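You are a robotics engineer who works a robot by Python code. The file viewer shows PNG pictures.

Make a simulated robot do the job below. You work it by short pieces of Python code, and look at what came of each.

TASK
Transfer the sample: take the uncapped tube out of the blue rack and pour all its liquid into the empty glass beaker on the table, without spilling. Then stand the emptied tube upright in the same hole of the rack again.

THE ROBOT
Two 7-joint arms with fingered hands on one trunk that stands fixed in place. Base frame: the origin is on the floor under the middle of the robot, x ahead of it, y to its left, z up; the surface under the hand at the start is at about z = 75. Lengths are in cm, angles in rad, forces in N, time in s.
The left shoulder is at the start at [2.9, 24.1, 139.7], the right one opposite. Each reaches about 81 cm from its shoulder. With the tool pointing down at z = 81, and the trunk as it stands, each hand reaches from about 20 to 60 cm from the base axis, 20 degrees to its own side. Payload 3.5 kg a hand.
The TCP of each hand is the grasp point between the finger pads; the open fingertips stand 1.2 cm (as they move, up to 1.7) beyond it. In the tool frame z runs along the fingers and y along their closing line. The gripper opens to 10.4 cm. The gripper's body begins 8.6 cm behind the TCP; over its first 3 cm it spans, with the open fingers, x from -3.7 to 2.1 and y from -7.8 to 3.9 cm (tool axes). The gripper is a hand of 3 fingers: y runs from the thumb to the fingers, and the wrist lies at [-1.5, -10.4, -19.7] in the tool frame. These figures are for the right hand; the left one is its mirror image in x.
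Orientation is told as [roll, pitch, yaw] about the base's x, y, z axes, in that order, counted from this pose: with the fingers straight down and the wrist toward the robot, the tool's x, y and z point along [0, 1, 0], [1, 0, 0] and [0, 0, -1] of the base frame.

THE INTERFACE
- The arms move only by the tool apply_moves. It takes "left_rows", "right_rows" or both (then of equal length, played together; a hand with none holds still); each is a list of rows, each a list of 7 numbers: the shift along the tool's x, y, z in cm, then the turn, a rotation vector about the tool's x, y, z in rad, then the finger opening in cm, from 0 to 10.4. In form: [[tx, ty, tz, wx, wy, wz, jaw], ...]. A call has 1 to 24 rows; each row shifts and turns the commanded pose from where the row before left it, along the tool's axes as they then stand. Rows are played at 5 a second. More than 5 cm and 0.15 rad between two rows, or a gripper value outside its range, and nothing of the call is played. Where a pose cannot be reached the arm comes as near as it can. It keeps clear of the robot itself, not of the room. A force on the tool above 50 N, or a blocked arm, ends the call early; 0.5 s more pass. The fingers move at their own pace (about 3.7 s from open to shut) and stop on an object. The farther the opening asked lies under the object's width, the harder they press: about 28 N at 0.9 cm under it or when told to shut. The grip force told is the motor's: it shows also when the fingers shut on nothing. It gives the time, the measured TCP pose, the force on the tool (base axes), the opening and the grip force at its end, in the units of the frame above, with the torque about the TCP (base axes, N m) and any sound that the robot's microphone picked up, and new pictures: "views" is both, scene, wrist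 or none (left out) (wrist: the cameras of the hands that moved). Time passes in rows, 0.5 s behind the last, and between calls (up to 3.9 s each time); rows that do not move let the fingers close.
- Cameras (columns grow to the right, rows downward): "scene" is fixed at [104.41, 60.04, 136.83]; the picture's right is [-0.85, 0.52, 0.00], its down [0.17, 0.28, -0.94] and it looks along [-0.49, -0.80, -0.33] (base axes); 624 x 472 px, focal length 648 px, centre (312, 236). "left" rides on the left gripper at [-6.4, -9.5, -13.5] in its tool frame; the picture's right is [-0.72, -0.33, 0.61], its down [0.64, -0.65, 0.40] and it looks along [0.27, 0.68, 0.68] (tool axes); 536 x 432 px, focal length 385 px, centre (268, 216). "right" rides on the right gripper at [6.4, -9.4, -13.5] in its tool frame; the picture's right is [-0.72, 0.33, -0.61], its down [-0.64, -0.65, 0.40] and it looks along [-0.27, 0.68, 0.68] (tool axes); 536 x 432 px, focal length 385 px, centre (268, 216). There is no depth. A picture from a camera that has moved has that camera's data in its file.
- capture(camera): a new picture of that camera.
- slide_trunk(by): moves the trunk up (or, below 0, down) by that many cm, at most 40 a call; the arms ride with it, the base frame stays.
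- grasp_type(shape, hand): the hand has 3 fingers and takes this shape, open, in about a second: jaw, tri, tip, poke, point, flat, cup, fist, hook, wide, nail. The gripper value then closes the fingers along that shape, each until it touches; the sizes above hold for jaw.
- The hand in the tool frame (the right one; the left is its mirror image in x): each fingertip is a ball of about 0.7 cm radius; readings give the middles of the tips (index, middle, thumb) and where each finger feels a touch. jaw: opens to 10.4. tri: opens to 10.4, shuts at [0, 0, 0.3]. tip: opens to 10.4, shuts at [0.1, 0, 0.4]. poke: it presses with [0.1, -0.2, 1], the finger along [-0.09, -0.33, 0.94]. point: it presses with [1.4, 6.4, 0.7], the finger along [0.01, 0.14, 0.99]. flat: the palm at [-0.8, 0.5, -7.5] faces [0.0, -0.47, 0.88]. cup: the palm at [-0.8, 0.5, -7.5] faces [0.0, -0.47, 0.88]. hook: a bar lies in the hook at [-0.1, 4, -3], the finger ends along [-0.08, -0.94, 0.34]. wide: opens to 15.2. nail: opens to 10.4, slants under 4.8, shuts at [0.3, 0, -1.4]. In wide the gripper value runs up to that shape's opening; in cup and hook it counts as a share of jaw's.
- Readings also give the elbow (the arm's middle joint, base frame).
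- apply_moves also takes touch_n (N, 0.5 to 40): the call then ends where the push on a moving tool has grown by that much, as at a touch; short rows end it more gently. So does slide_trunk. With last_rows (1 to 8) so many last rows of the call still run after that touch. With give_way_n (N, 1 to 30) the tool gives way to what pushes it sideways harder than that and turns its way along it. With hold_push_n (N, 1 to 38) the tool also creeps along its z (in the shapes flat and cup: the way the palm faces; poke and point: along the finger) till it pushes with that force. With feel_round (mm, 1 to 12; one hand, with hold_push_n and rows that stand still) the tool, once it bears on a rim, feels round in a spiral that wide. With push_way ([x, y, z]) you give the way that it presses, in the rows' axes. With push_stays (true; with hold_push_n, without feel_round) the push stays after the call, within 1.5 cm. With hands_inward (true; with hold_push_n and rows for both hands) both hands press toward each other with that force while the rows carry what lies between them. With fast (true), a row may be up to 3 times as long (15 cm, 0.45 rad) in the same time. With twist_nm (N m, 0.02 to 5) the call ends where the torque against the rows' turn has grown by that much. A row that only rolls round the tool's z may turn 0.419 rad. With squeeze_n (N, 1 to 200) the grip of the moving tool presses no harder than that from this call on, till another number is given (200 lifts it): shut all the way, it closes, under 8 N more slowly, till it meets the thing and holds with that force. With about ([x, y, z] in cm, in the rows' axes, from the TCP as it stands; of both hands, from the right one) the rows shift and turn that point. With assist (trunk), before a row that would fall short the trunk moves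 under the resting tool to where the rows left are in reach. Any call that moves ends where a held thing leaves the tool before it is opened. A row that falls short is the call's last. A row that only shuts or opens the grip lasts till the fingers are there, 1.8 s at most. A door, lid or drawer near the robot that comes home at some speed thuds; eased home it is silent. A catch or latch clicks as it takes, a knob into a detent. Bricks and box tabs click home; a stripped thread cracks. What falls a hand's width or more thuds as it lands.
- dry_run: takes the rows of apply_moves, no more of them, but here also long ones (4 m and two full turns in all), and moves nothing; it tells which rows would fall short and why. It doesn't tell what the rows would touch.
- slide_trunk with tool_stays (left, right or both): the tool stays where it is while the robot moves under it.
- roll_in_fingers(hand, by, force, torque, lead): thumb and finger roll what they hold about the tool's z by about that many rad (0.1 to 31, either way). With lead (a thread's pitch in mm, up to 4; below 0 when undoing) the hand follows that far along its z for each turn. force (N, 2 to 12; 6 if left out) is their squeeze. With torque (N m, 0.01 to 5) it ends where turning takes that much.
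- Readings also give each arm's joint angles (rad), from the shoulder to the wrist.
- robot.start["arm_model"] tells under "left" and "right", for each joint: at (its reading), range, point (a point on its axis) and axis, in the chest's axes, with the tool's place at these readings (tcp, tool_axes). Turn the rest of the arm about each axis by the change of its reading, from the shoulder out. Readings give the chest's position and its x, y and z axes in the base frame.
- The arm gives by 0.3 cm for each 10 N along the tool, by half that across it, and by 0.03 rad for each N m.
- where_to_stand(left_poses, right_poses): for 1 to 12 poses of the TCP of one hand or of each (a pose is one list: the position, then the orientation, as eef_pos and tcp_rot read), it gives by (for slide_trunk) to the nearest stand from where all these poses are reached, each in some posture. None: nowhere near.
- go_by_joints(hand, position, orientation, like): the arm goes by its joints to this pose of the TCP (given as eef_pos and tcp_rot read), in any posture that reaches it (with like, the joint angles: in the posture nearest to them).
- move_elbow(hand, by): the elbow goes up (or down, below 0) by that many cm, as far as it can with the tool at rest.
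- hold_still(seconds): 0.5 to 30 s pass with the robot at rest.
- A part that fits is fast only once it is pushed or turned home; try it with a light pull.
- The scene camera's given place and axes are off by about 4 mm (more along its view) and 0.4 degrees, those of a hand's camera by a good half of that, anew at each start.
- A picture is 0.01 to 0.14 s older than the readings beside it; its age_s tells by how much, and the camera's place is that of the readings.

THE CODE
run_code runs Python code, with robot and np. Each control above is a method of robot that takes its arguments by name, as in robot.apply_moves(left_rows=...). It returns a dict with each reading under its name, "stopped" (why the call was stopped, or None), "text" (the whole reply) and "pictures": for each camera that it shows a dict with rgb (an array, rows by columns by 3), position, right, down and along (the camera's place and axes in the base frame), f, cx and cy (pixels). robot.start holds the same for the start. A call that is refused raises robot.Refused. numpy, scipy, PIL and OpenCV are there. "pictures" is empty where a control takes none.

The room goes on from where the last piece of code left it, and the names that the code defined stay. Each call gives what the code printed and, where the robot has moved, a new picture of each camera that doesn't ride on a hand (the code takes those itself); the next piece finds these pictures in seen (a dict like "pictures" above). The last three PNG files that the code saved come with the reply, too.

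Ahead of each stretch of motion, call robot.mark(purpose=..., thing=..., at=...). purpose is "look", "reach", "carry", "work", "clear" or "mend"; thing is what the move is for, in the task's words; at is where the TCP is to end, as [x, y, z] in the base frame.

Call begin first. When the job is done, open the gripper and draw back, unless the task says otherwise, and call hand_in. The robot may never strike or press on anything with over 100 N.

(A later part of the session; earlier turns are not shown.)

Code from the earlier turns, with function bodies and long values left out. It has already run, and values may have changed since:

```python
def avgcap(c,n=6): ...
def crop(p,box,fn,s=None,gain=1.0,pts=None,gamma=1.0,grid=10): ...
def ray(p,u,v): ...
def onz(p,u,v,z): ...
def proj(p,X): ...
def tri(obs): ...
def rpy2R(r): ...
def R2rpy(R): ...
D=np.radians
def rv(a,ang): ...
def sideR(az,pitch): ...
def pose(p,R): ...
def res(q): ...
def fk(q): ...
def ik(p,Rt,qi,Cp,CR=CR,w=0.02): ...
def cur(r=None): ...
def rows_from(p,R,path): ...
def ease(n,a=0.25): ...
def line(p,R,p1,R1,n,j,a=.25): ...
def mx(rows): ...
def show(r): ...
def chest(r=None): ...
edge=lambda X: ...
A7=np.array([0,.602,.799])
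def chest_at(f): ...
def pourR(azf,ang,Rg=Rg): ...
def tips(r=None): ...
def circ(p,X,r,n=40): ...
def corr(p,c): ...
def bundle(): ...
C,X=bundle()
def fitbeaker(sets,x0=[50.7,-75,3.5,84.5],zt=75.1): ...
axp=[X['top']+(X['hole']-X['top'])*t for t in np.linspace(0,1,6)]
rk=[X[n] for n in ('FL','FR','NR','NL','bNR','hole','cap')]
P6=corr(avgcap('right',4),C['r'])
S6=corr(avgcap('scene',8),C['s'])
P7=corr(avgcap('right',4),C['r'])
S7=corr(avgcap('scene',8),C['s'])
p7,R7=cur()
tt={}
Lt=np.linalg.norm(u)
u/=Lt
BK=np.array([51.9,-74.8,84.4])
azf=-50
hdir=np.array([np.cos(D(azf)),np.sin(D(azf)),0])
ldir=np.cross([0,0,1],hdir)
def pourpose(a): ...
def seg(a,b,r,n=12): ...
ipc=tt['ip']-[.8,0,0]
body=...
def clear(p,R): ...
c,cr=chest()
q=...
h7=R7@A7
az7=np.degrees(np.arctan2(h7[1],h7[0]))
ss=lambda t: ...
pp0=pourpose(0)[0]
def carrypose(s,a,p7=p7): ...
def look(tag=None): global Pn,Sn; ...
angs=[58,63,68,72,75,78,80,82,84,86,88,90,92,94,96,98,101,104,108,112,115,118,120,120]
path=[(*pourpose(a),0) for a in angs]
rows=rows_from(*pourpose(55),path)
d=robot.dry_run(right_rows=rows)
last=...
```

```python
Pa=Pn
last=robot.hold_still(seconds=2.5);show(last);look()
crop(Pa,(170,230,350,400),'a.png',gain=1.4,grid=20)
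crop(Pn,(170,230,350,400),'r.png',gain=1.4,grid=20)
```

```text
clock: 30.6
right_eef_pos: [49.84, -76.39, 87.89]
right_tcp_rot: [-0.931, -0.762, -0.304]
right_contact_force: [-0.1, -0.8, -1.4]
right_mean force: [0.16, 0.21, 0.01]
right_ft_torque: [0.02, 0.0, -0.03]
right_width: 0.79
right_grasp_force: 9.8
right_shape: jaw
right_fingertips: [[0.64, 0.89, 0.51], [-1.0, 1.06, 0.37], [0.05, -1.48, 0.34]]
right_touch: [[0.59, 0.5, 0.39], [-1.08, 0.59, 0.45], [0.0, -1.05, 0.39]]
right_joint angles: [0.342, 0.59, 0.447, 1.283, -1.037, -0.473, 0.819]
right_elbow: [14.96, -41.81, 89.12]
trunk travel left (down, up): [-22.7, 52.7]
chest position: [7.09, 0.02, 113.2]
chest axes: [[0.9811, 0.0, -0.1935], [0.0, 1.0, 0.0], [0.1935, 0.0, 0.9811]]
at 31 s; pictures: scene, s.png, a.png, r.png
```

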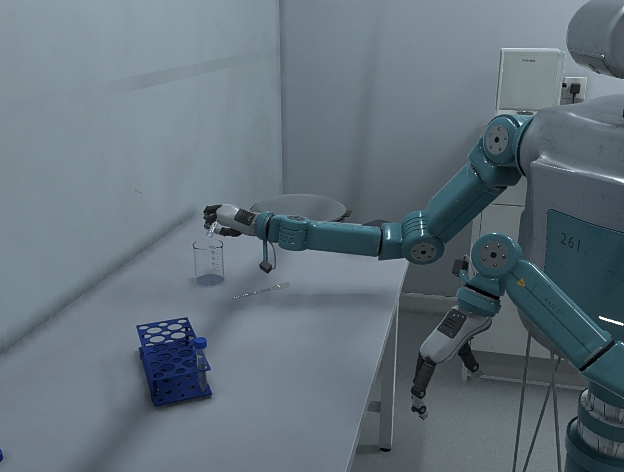

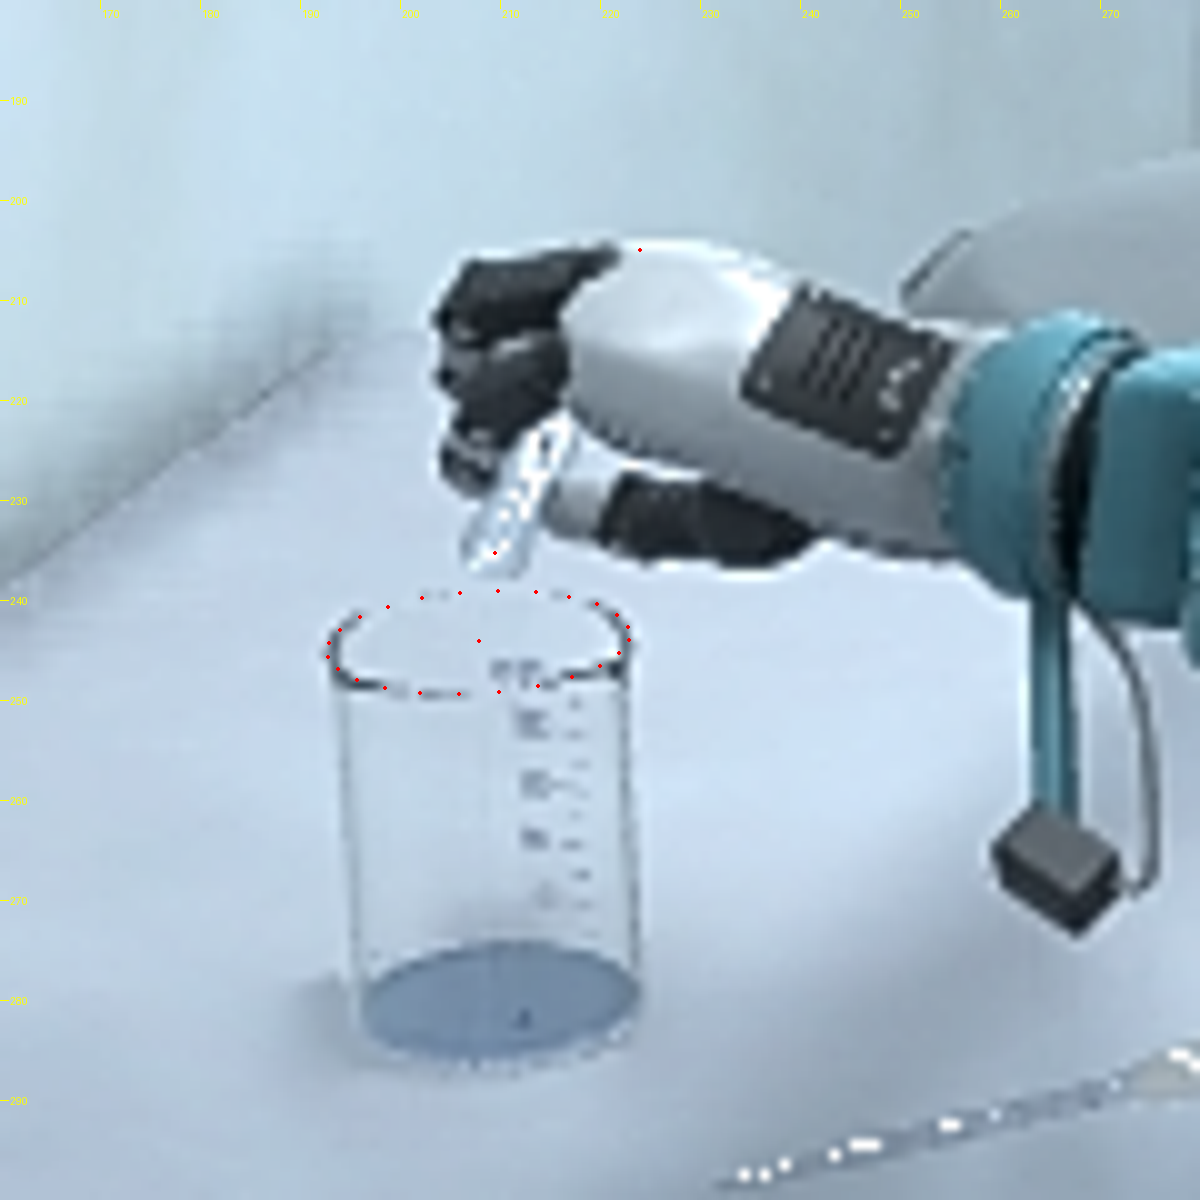

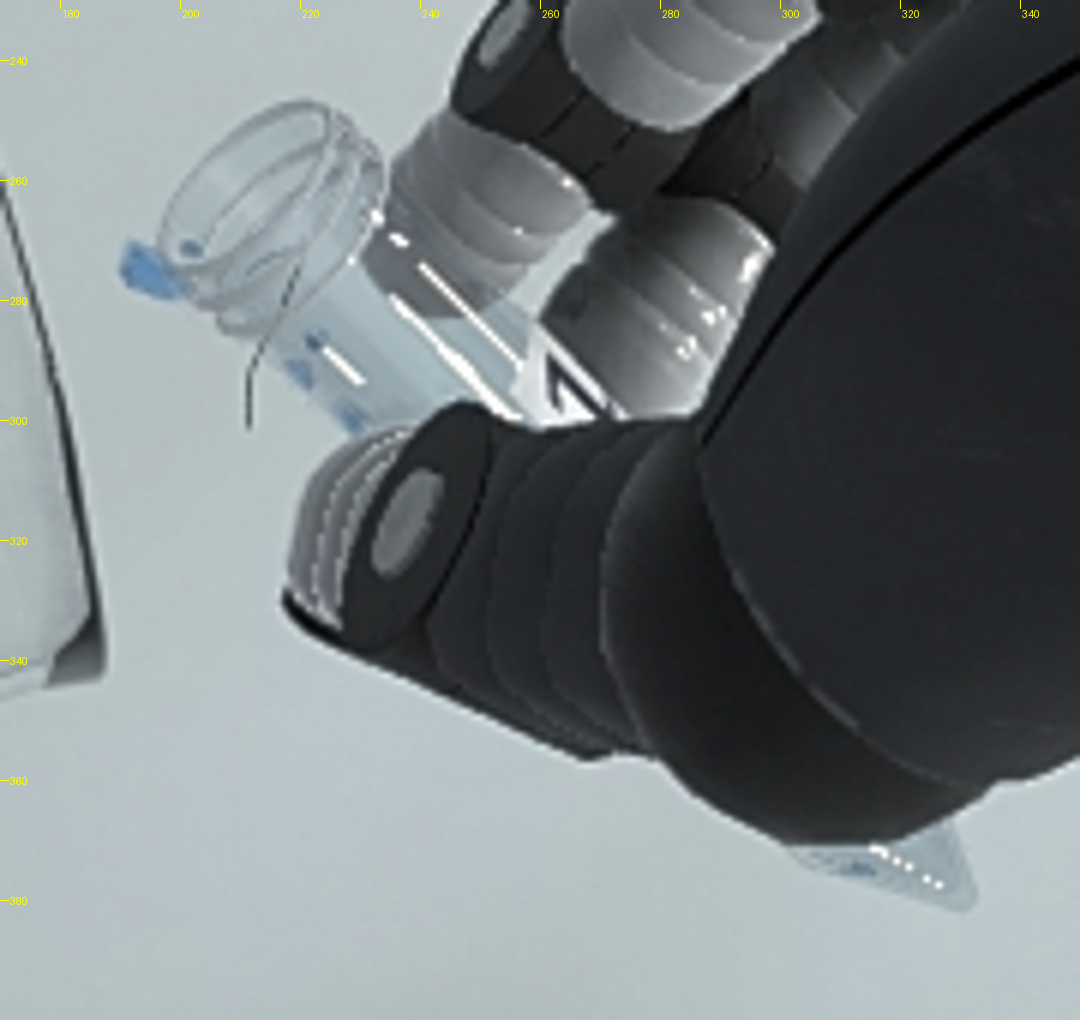

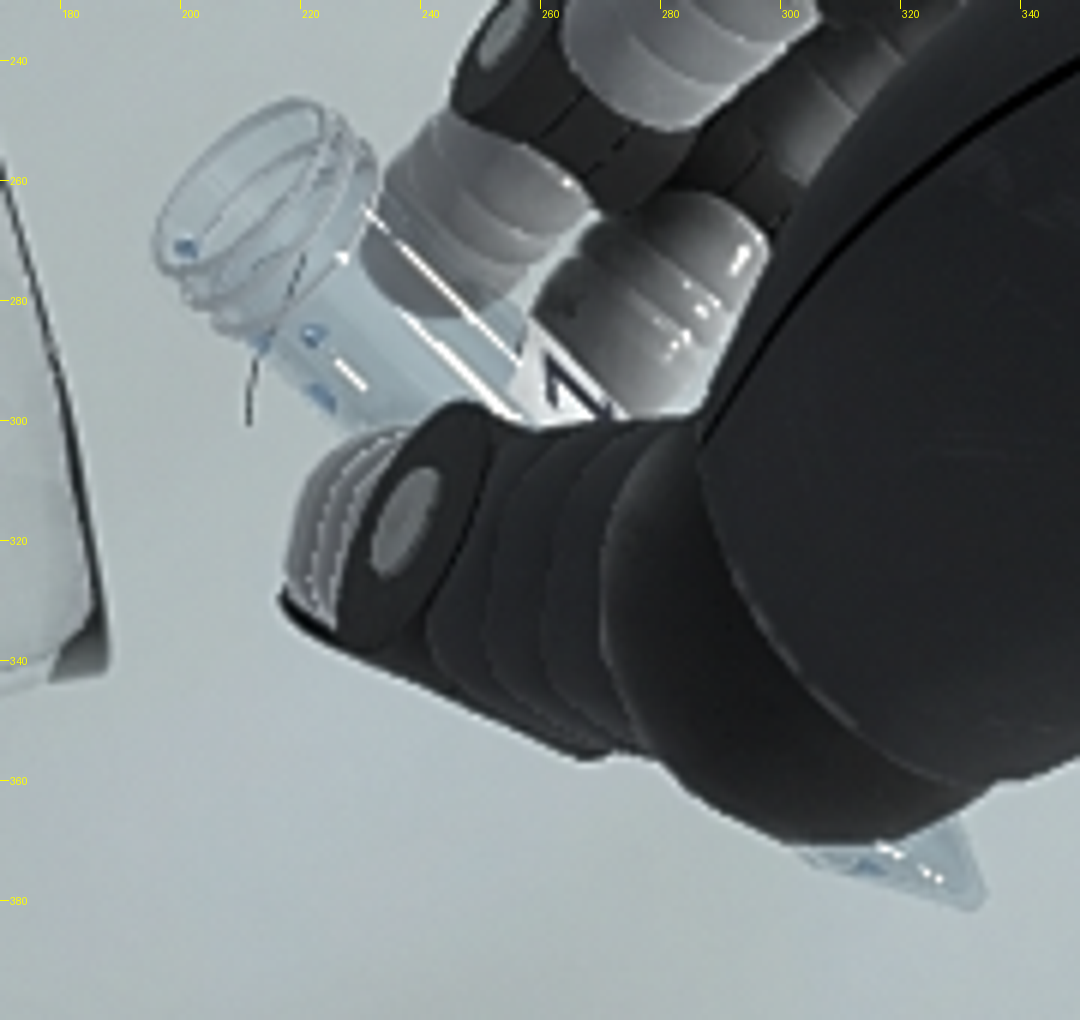

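```python
hover=np.array([73.68,-38.26,89.4])
robot.mark(purpose='carry',thing='emptied tube',at=[float(v) for v in hover])
path=[(*pourpose(120-65*s),0) for s in ease(10,.18)]
rows=rows_from(*pourpose(120),path);print(mx(rows))
last=robot.apply_moves(right_rows=rows);print(last['stopped'])
if last['stopped'] is None:
    p,R=cur()
    path=[]
    for t in np.arange(1,25)/24:
        a,b=carrypose(1-ss((t-.22)/.68),55*(1-ss(t/.44)))
        path.append((a+(hover-p7)*ss((t-.7)/.3),b,0))
    print(min(min(clear(a,b).values()) for a,b,_ in path))
    rows=rows_from(p,R,path);print(mx(rows))
    d=robot.dry_run(right_rows=rows);print(d['text'])
    if 'every row is in reach' in d['text']:
        last=robot.apply_moves(right_rows=rows);show(last)
P8=corr(avgcap('right',4),C['r']);S8=corr(avgcap('scene',8),C['s']);last8=last
crop(P6,(170,230,400,432),'a.png',gain=1.4,grid=20)
crop(P8,(170,230,400,432),'r.png',gain=1.4,grid=20)
crop(S8,(130,270,230,370),'s.png',gain=1.6,pts=proj(S6,rk))
```

```text
(np.float64(0.5304658772772372), np.float64(0.13797535302928182))
None
1.3
(np.float64(3.9560893999540654), np.float64(0.13576054612246916))
every row is in reach
right fingertips at the last pose, as now bent (base frame): [[74.6, -39.0, 90.1], [74.2, -39.2, 88.4], [73.2, -36.8, 89.5]]
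clock: 38.1
right_eef_pos: [73.71, -38.16, 89.49]
right_tcp_rot: [1.391, -0.001, -1.133]
right_contact_force: [-0.5, -1.0, -0.4]
right_ft_torque: [-0.01, 0.02, -0.01]
right_width: 0.79
right_grasp_force: 9.7
right_shape: jaw
right_fingertips: [[0.7, 0.94, 0.49], [-1.0, 1.06, 0.37], [0.11, -1.5, 0.27]]
right_touch: [[0.6, 0.52, 0.32], [-0.96, 0.61, 0.52], [0.08, -0.98, 0.44]]
right_joint angles: [0.654, 0.194, 0.19, 1.325, 0.145, -0.384, 1.407]
right_elbow: [24.57, -30.21, 87.64]
right joints allow a turn about the tool's z of: [2.094, -1.222]
trunk travel left (down, up): [-22.7, 52.7]
chest position: [7.11, 0.02, 113.17]
chest axes: [[0.981, 0.0, -0.1938], [0.0, 1.0, 0.0], [0.1938, 0.0, 0.981]]
at 38 s; pictures: scene, a.png, r.png, s.png
```

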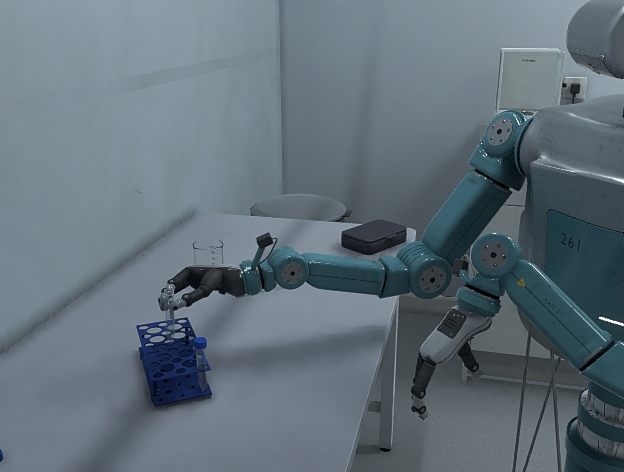

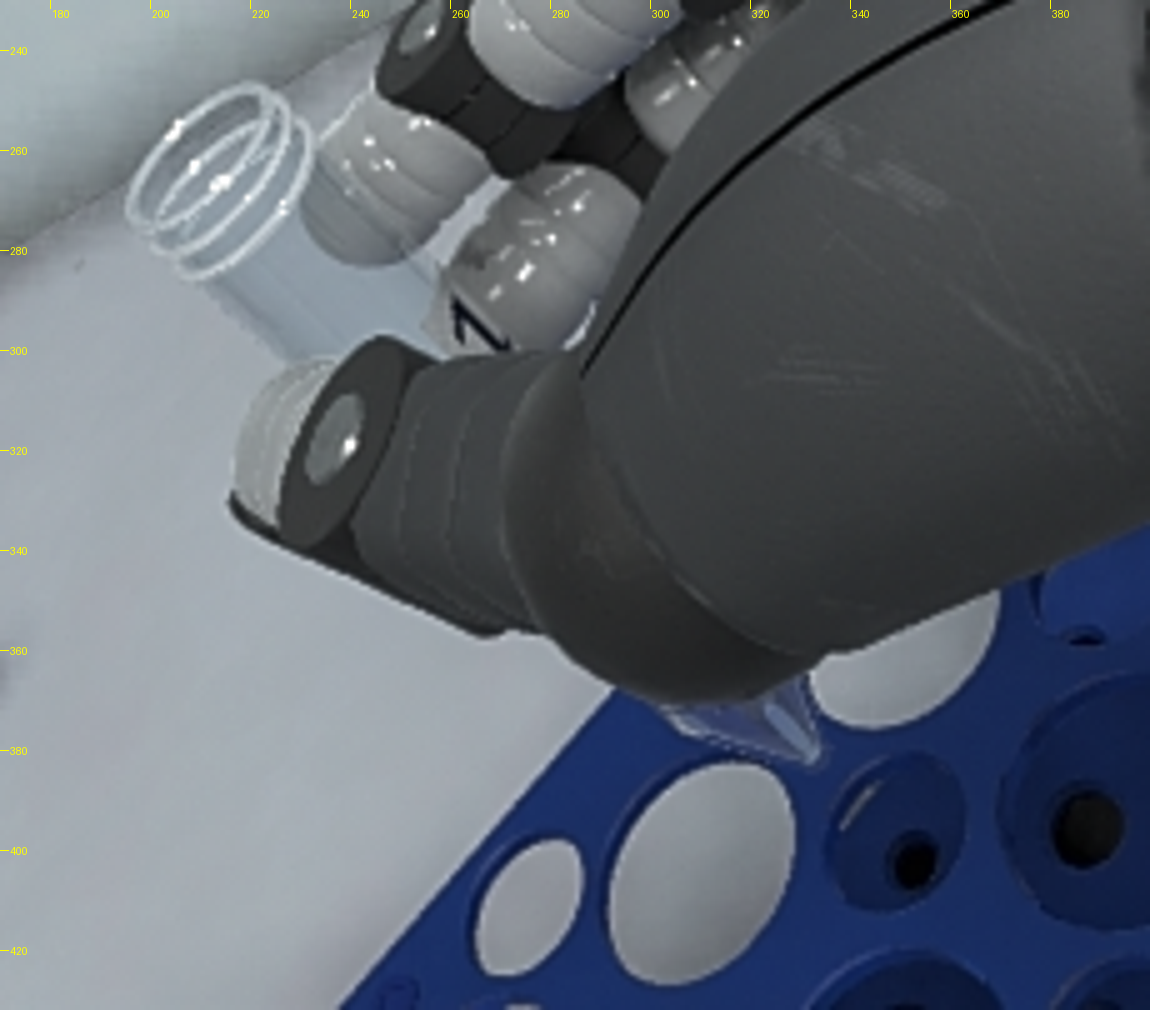

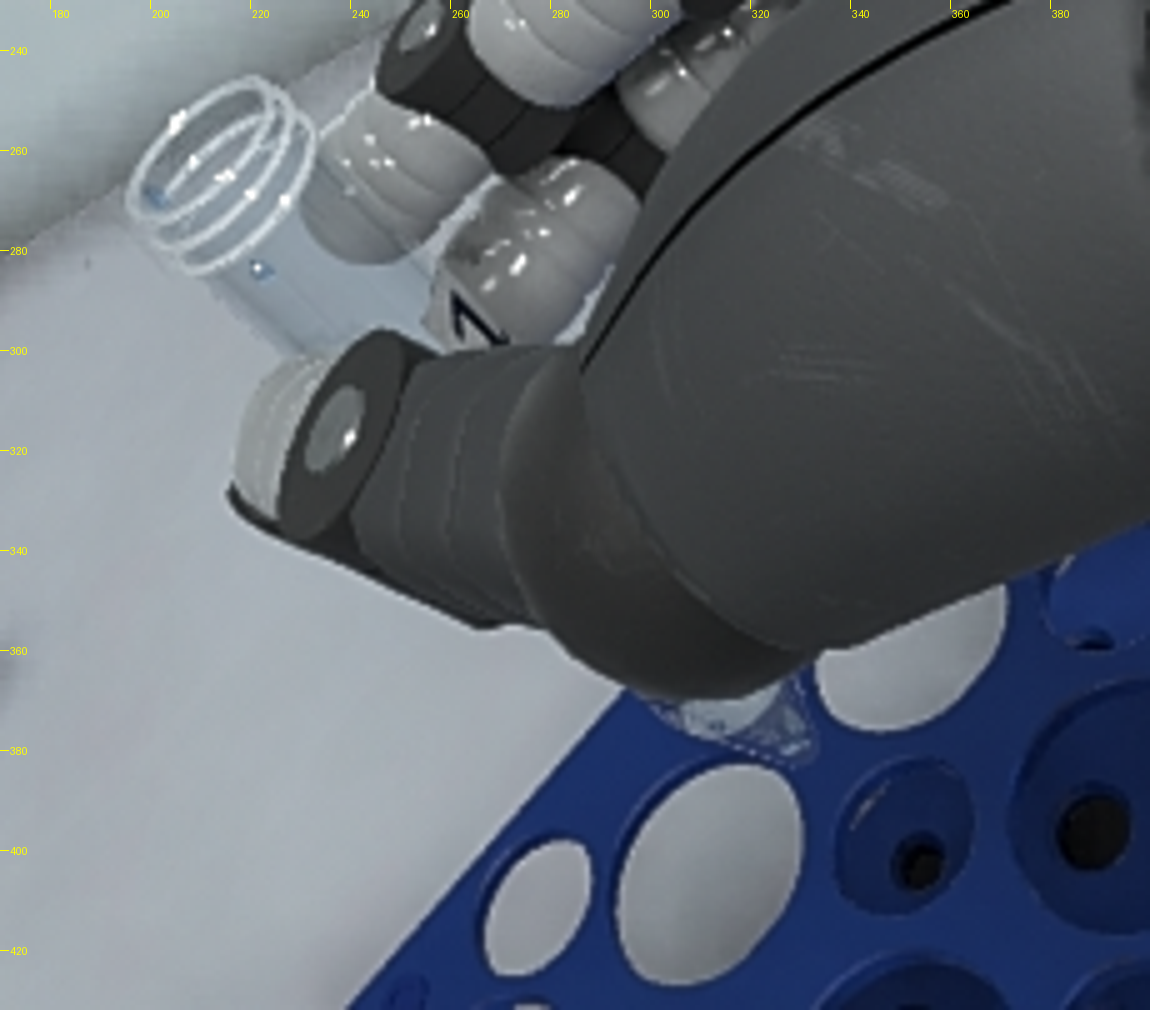

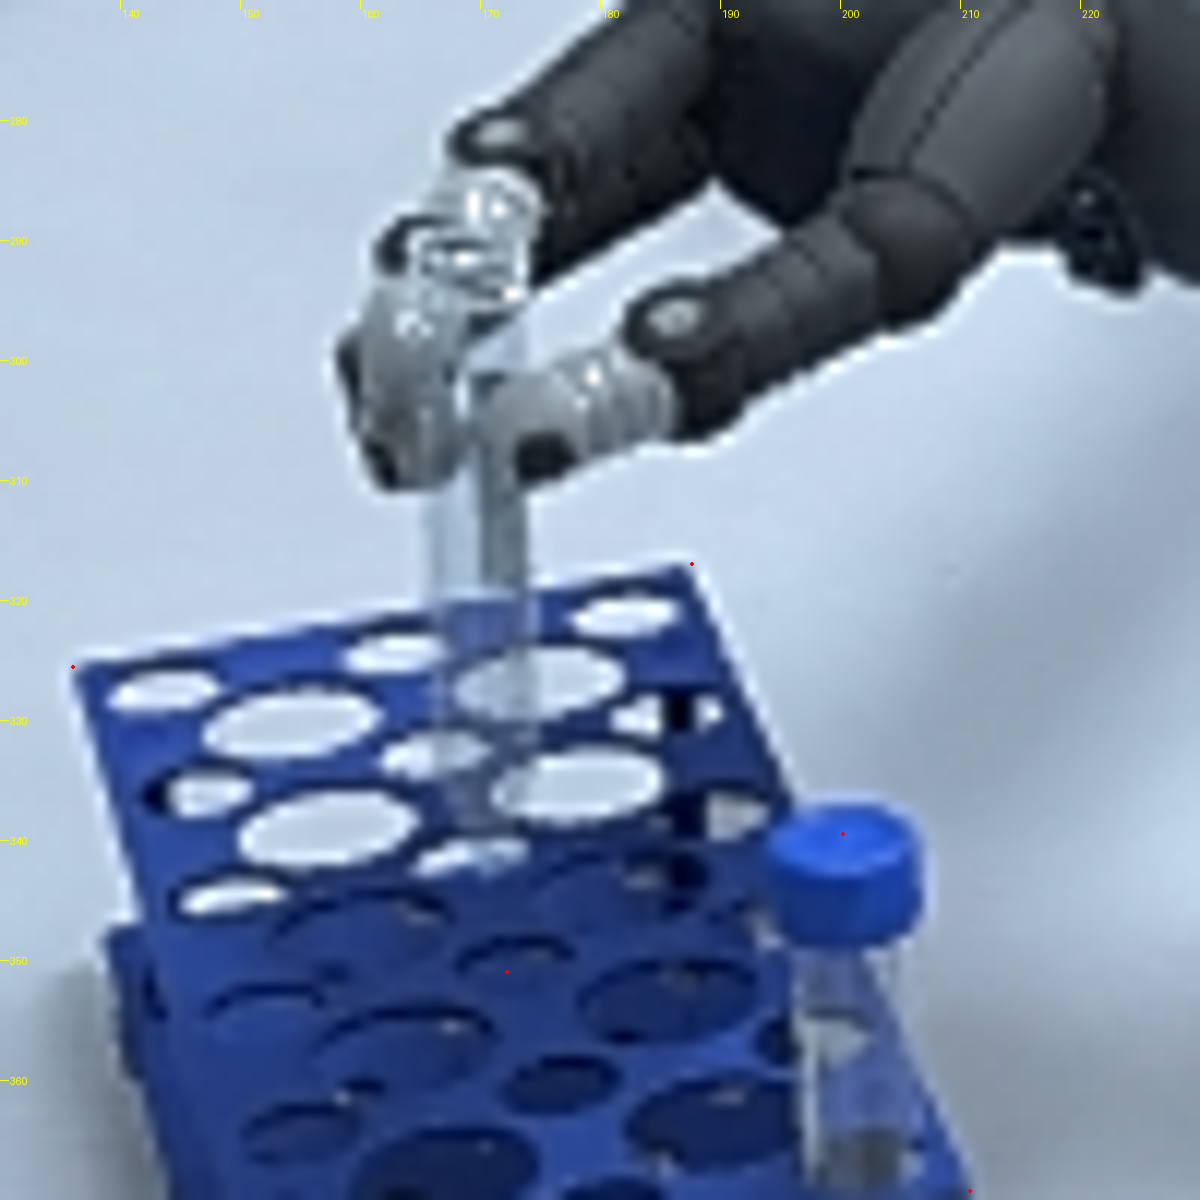

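```python
p8,R8=cur()
tip8,e1=tri([(P8,330.6,381.4),(S8,170.8,342.6)]);h8,e2=tri([(P8,350.6,397.2),(S8,172.9,350.4)]);top8,e3=tri([(P8,210.2,259.8),(S8,169,290.2)])
tip6,e4=tri([(P6,333.4,382),(S6,171.5,343.5)]);h6,e5=tri([(P6,349.2,396.4),(S6,172.9,350.4)])
print(tip8,e1,h8,e2,top8,e3);print(tip6,e4,h6,e5)
print(h8-tip8,h6-tip6,top8-tip8)
def planes(obs):
    A=[];b=[]
    for p,u,v in obs:
        o,d=ray(p,u,v);n=np.array([-d[1],d[0]]);n/=np.linalg.norm(n);A.append(n);b.append(n@o[:2])
    return np.linalg.solve(A,b)
print(planes([(P8,330.6,381.4),(S8,170.8,342.6)]),planes([(P8,350.6,397.2),(S8,172.9,350.4)]),planes([(P8,210.2,259.8),(S8,169,290.2)]))
```

```text
[ 74.2  -37.76  82.17] [array([-0.6, -1.3]), array([0.3, 0.2])] [ 73.94 -37.85  80.55] [array([-0.3, -0.7]), array([0.2, 0.1])] [ 73.78 -37.7   92.01] [array([-0.2, -0.4]), array([0.1, 0.1])]
[ 74.02 -38.05  81.83] [array([-0.3, -0.7]), array([0.2, 0.1])] [ 73.87 -38.07  80.43] [array([-0.3, -0.6]), array([0.2, 0.1])]
[-0.26 -0.09 -1.62] [-0.15 -0.02 -1.4 ] [-0.42  0.06  9.84]
[ 74.25 -37.74] [ 73.97 -37.84] [ 73.79 -37.69]
at 38 s; pictures: none, as the robot has not moved
```

```python
end=p8+[-.04,-.09,-6.7]
robot.mark(purpose='carry',thing='emptied tube',at=[float(v) for v in end])
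dz=[.3,.75,1.25,1.75,2.25,2.75,3.2,3.65,4.1,4.6,5.1,5.55,5.95,6.25,6.5,6.7]
path=[]
for z in dz:
    s=min(1,z/1.75)
    path.append((p8+[-.04*s,-.09*s,-z],rv([0,1,0],.03*s)@R8,0))
last=robot.apply_moves(right_rows=rows_from(p8,R8,path),touch_n=3);show(last)
P9=corr(avgcap('right',4),C['r']);S9=corr(avgcap('scene',8),C['s']);last9=last
crop(P9,(120,170,400,432),'r.png',gain=1.4,pts=proj(P9,axp),grid=20)
crop(S9,(130,270,290,410),'s.png',gain=1.6,pts=proj(S9,axp+rk))
```

```text
clock: 41.6
right_eef_pos: [73.47, -38.46, 82.91]
right_tcp_rot: [1.371, 0.008, -1.133]
right_contact_force: [-0.2, 0.1, 0.9]
right_ft_torque: [-0.02, -0.01, 0.01]
right_width: 0.8
right_grasp_force: 10.3
right_shape: jaw
right_fingertips: [[0.7, 0.94, 0.49], [-1.0, 1.06, 0.37], [0.11, -1.5, 0.27]]
right_touch: [[0.6, 0.47, 0.42], [-0.98, 0.55, 0.54], [0.13, -0.94, 0.47]]
right_joint angles: [0.644, 0.202, 0.161, 1.117, 0.183, -0.188, 1.382]
right_elbow: [24.41, -30.55, 87.63]
right joints allow a turn about the tool's z of: [1.92, -0.873]
trunk travel left (down, up): [-22.7, 52.7]
chest position: [7.1, 0.02, 113.17]
chest axes: [[0.9811, 0.0, -0.1937], [0.0, 1.0, 0.0], [0.1937, 0.0, 0.9811]]
at 42 s; pictures: scene, r.png, s.png
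```

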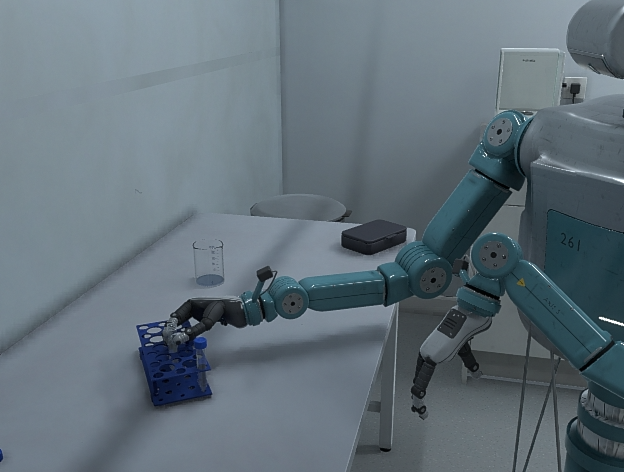

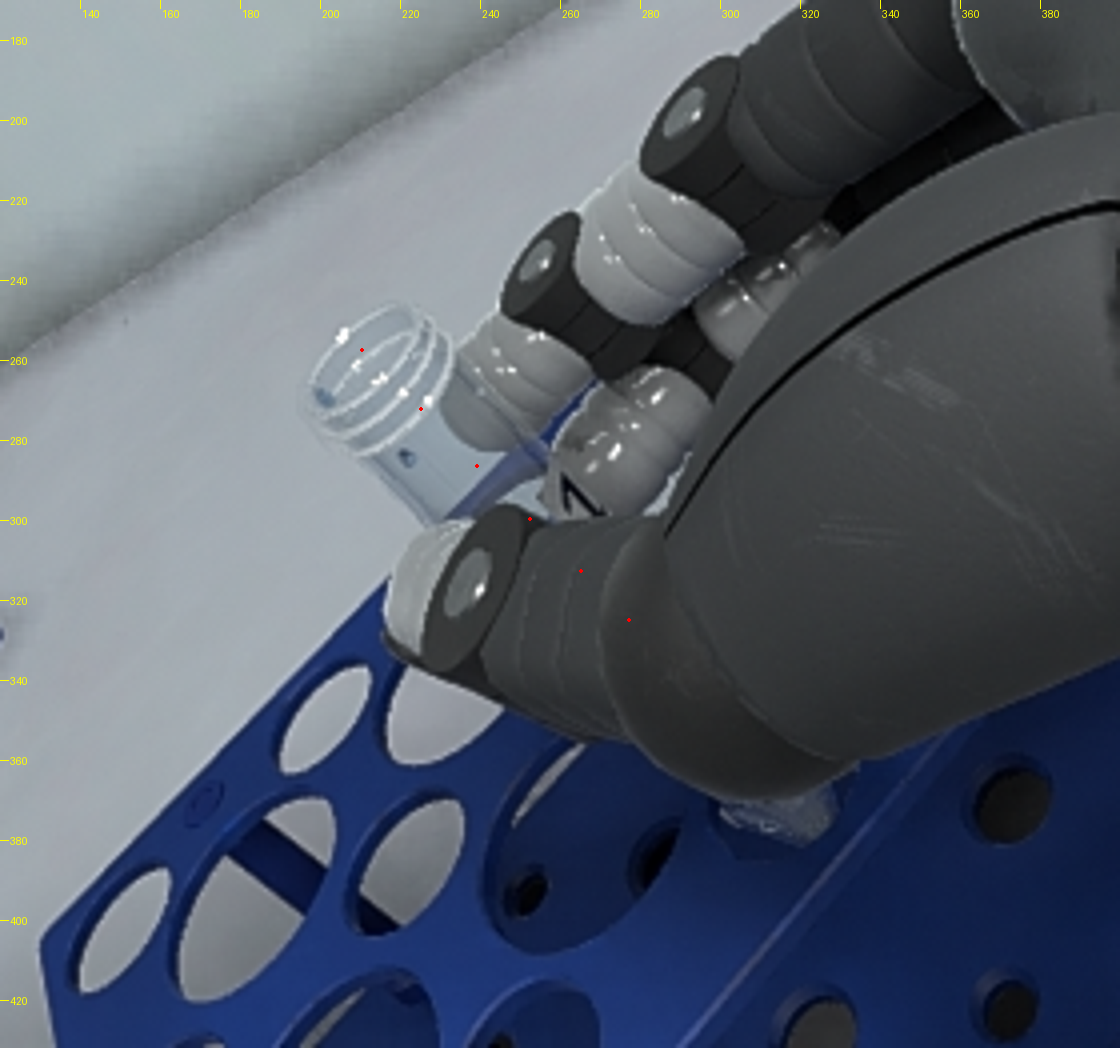

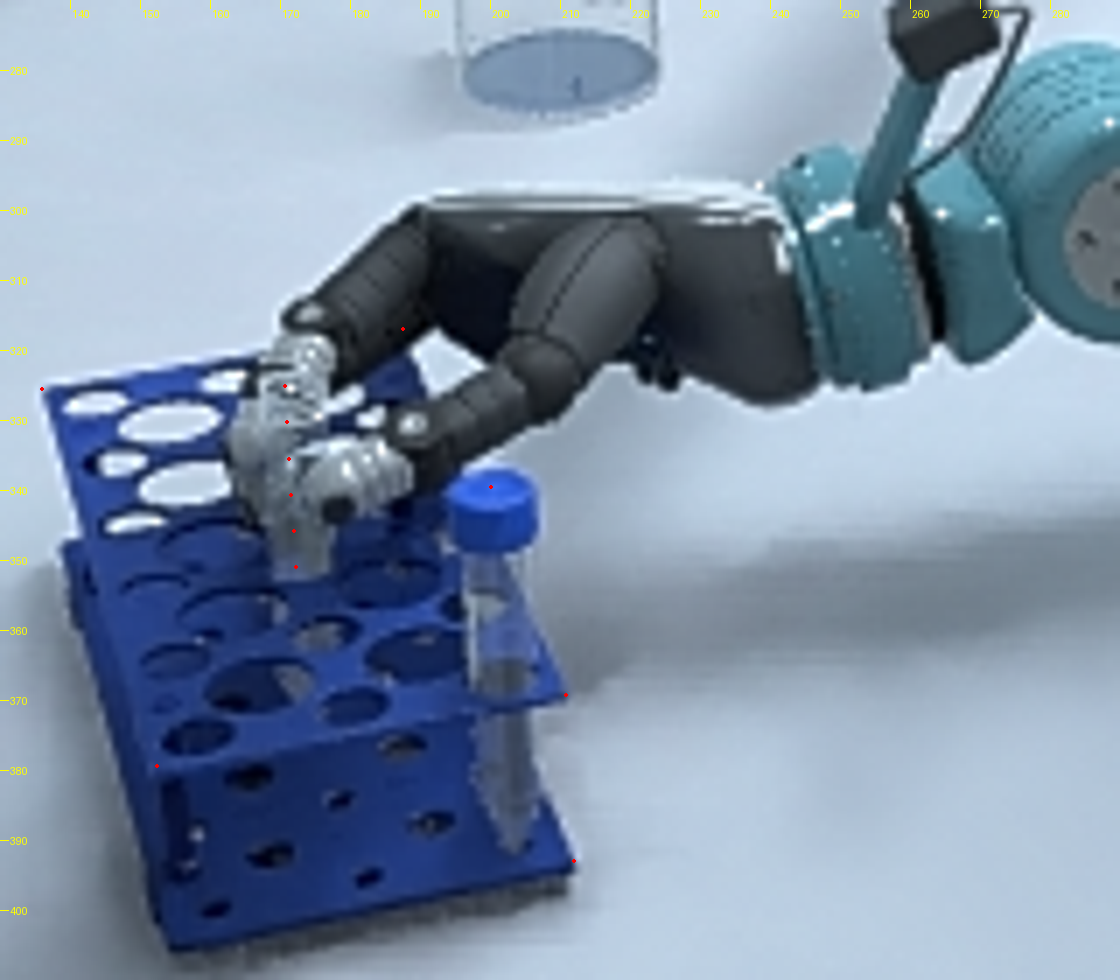

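```python
p,R=cur()
end=p-16*R[:,2]+[0,0,10]
robot.mark(purpose='clear',thing='emptied tube',at=[float(v) for v in end])
last=robot.apply_moves(right_rows=[[0,0,0,0,0,0,4.5]]);print(last['stopped'],last['right_width'],last.get('right_touch'))
if last['right_width']>3.5:
    mid=p-9*R[:,2]+[0,0,1]
    path=[((1-s)**2*p+2*s*(1-s)*mid+s*s*end,R,4.5 if s<.35 else 10.4) for s in ease(13,.3)]
    rows=rows_from(p,R,path);print(mx(rows))
    last=robot.apply_moves(right_rows=rows);show(last)
PA=corr(avgcap('right',4),C['r']);SA=corr(avgcap('scene',8),C['s'])
crop(PA,(100,220,400,432),'r.png',gain=1.4,pts=proj(PA,axp+rk),grid=20)
crop(SA,(110,220,310,420),'s.png',gain=1.6,pts=proj(SA,axp[::5]+rk))
crop(SA,(125,310,225,410),'a.png',gain=1.6,gamma=.8)
```

```text
None 4.4 None
(np.float64(2.4378752311207794), np.float64(0.0))
clock: 46.3
right_eef_pos: [59.34, -45.06, 96.11]
right_tcp_rot: [1.369, 0.009, -1.133]
right_contact_force: [-0.5, -0.5, 0.7]
right_ft_torque: [0.01, 0.01, -0.07]
right_width: 9.85
right_grasp_force: 0.1
right_shape: jaw
right_fingertips: [[0.62, 5.78, 0.25], [-1.05, 5.83, 0.38], [0.03, -5.86, 0.2]]
right_joint angles: [0.225, 0.471, 0.372, 1.95, 0.403, -0.703, 1.538]
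right_elbow: [12.38, -38.72, 86.63]
right joints allow a turn about the tool's z of: [2.269, -5.76]
trunk travel left (down, up): [-22.7, 52.7]
chest position: [7.1, 0.02, 113.2]
chest axes: [[0.9811, 0.0, -0.1935], [0.0, 1.0, 0.0], [0.1935, 0.0, 0.9811]]
at 46 s; pictures: scene, r.png, s.png, a.png
```

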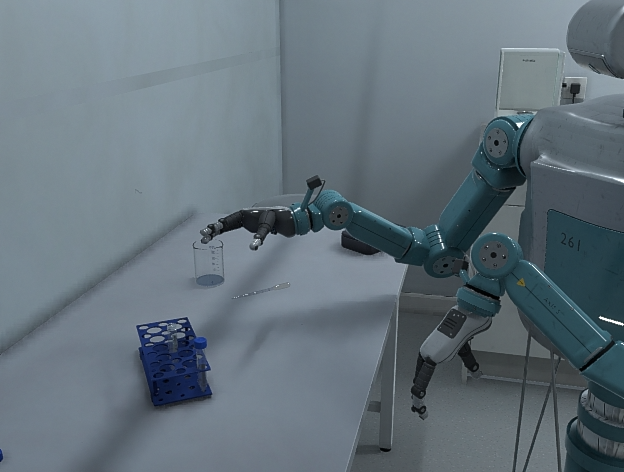

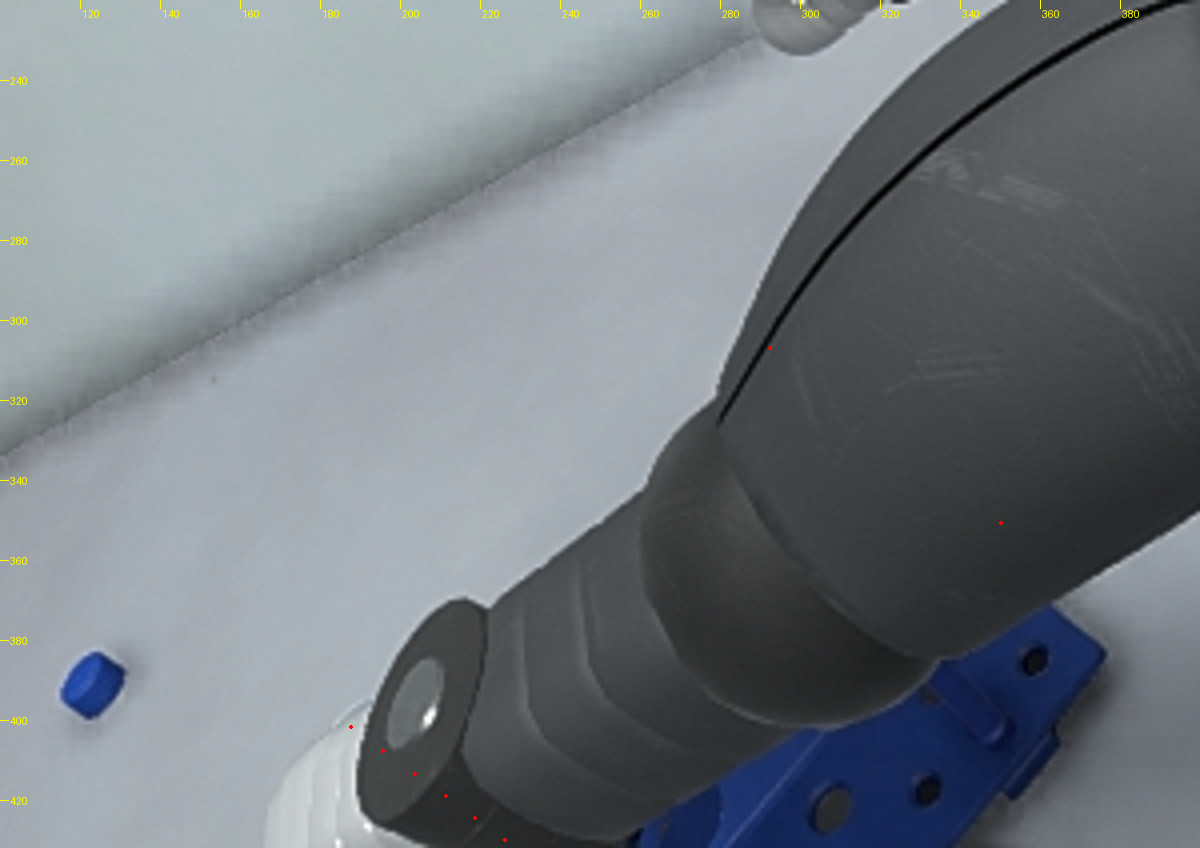

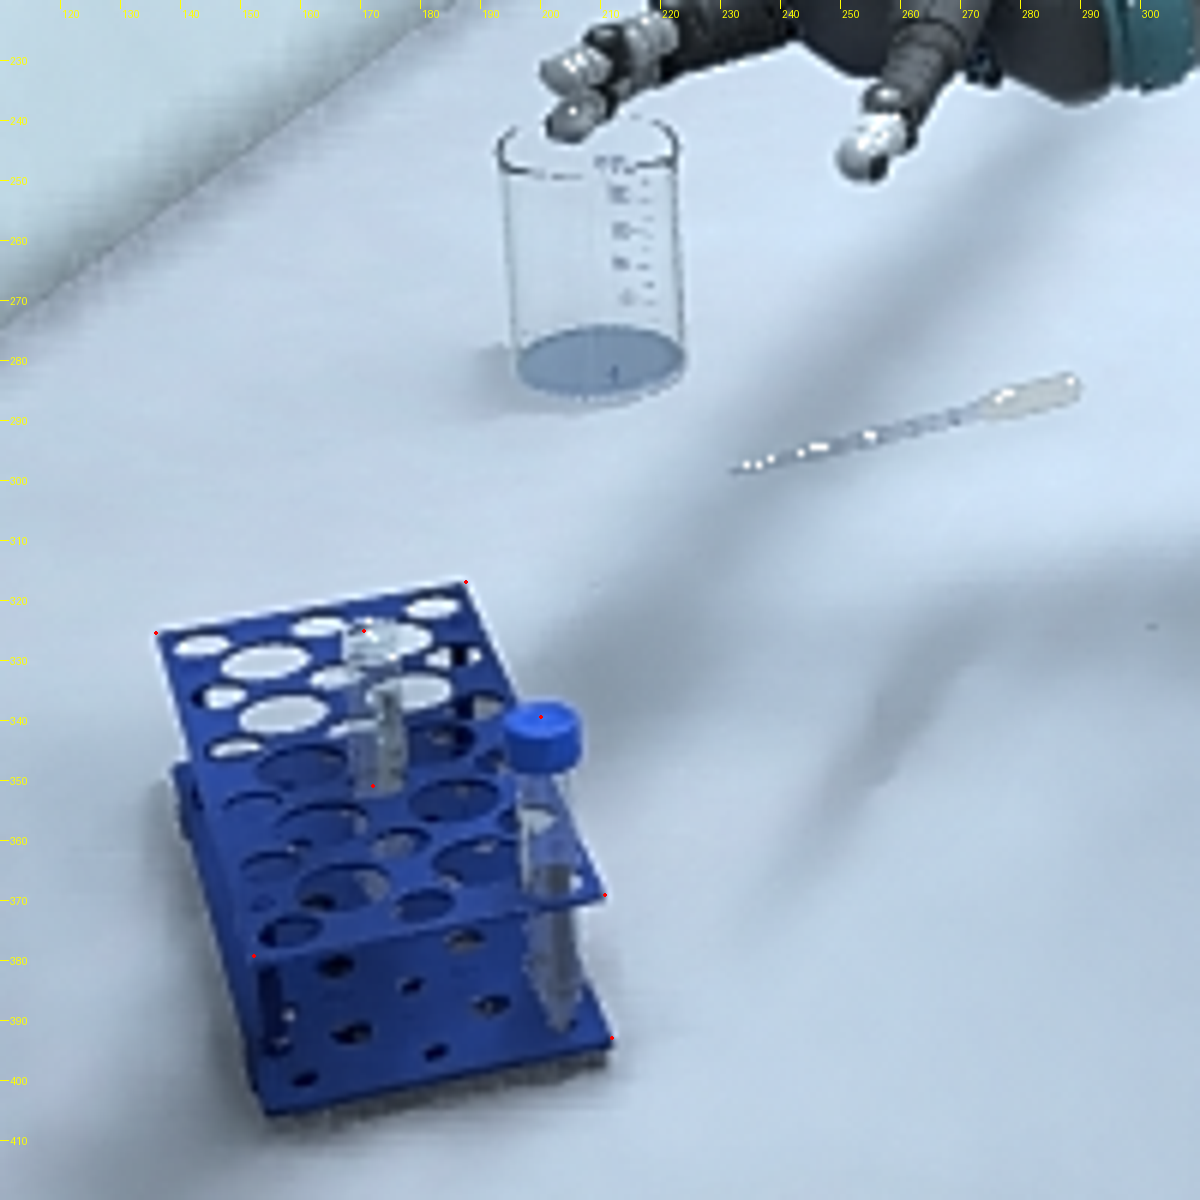

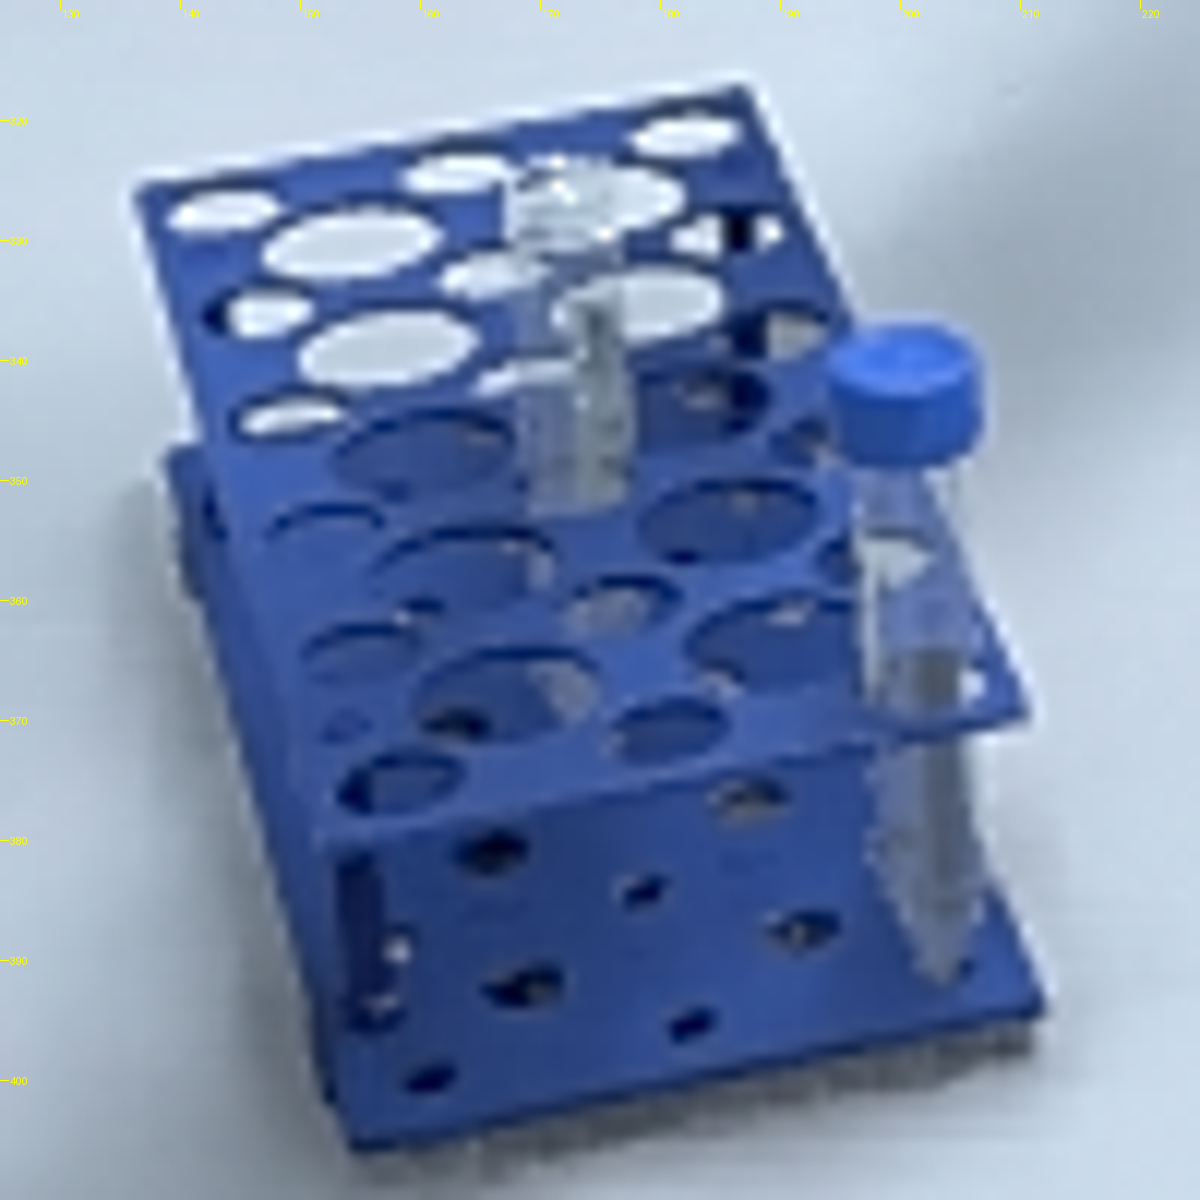

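Request:
hand_in()

```text
Handed in.
```

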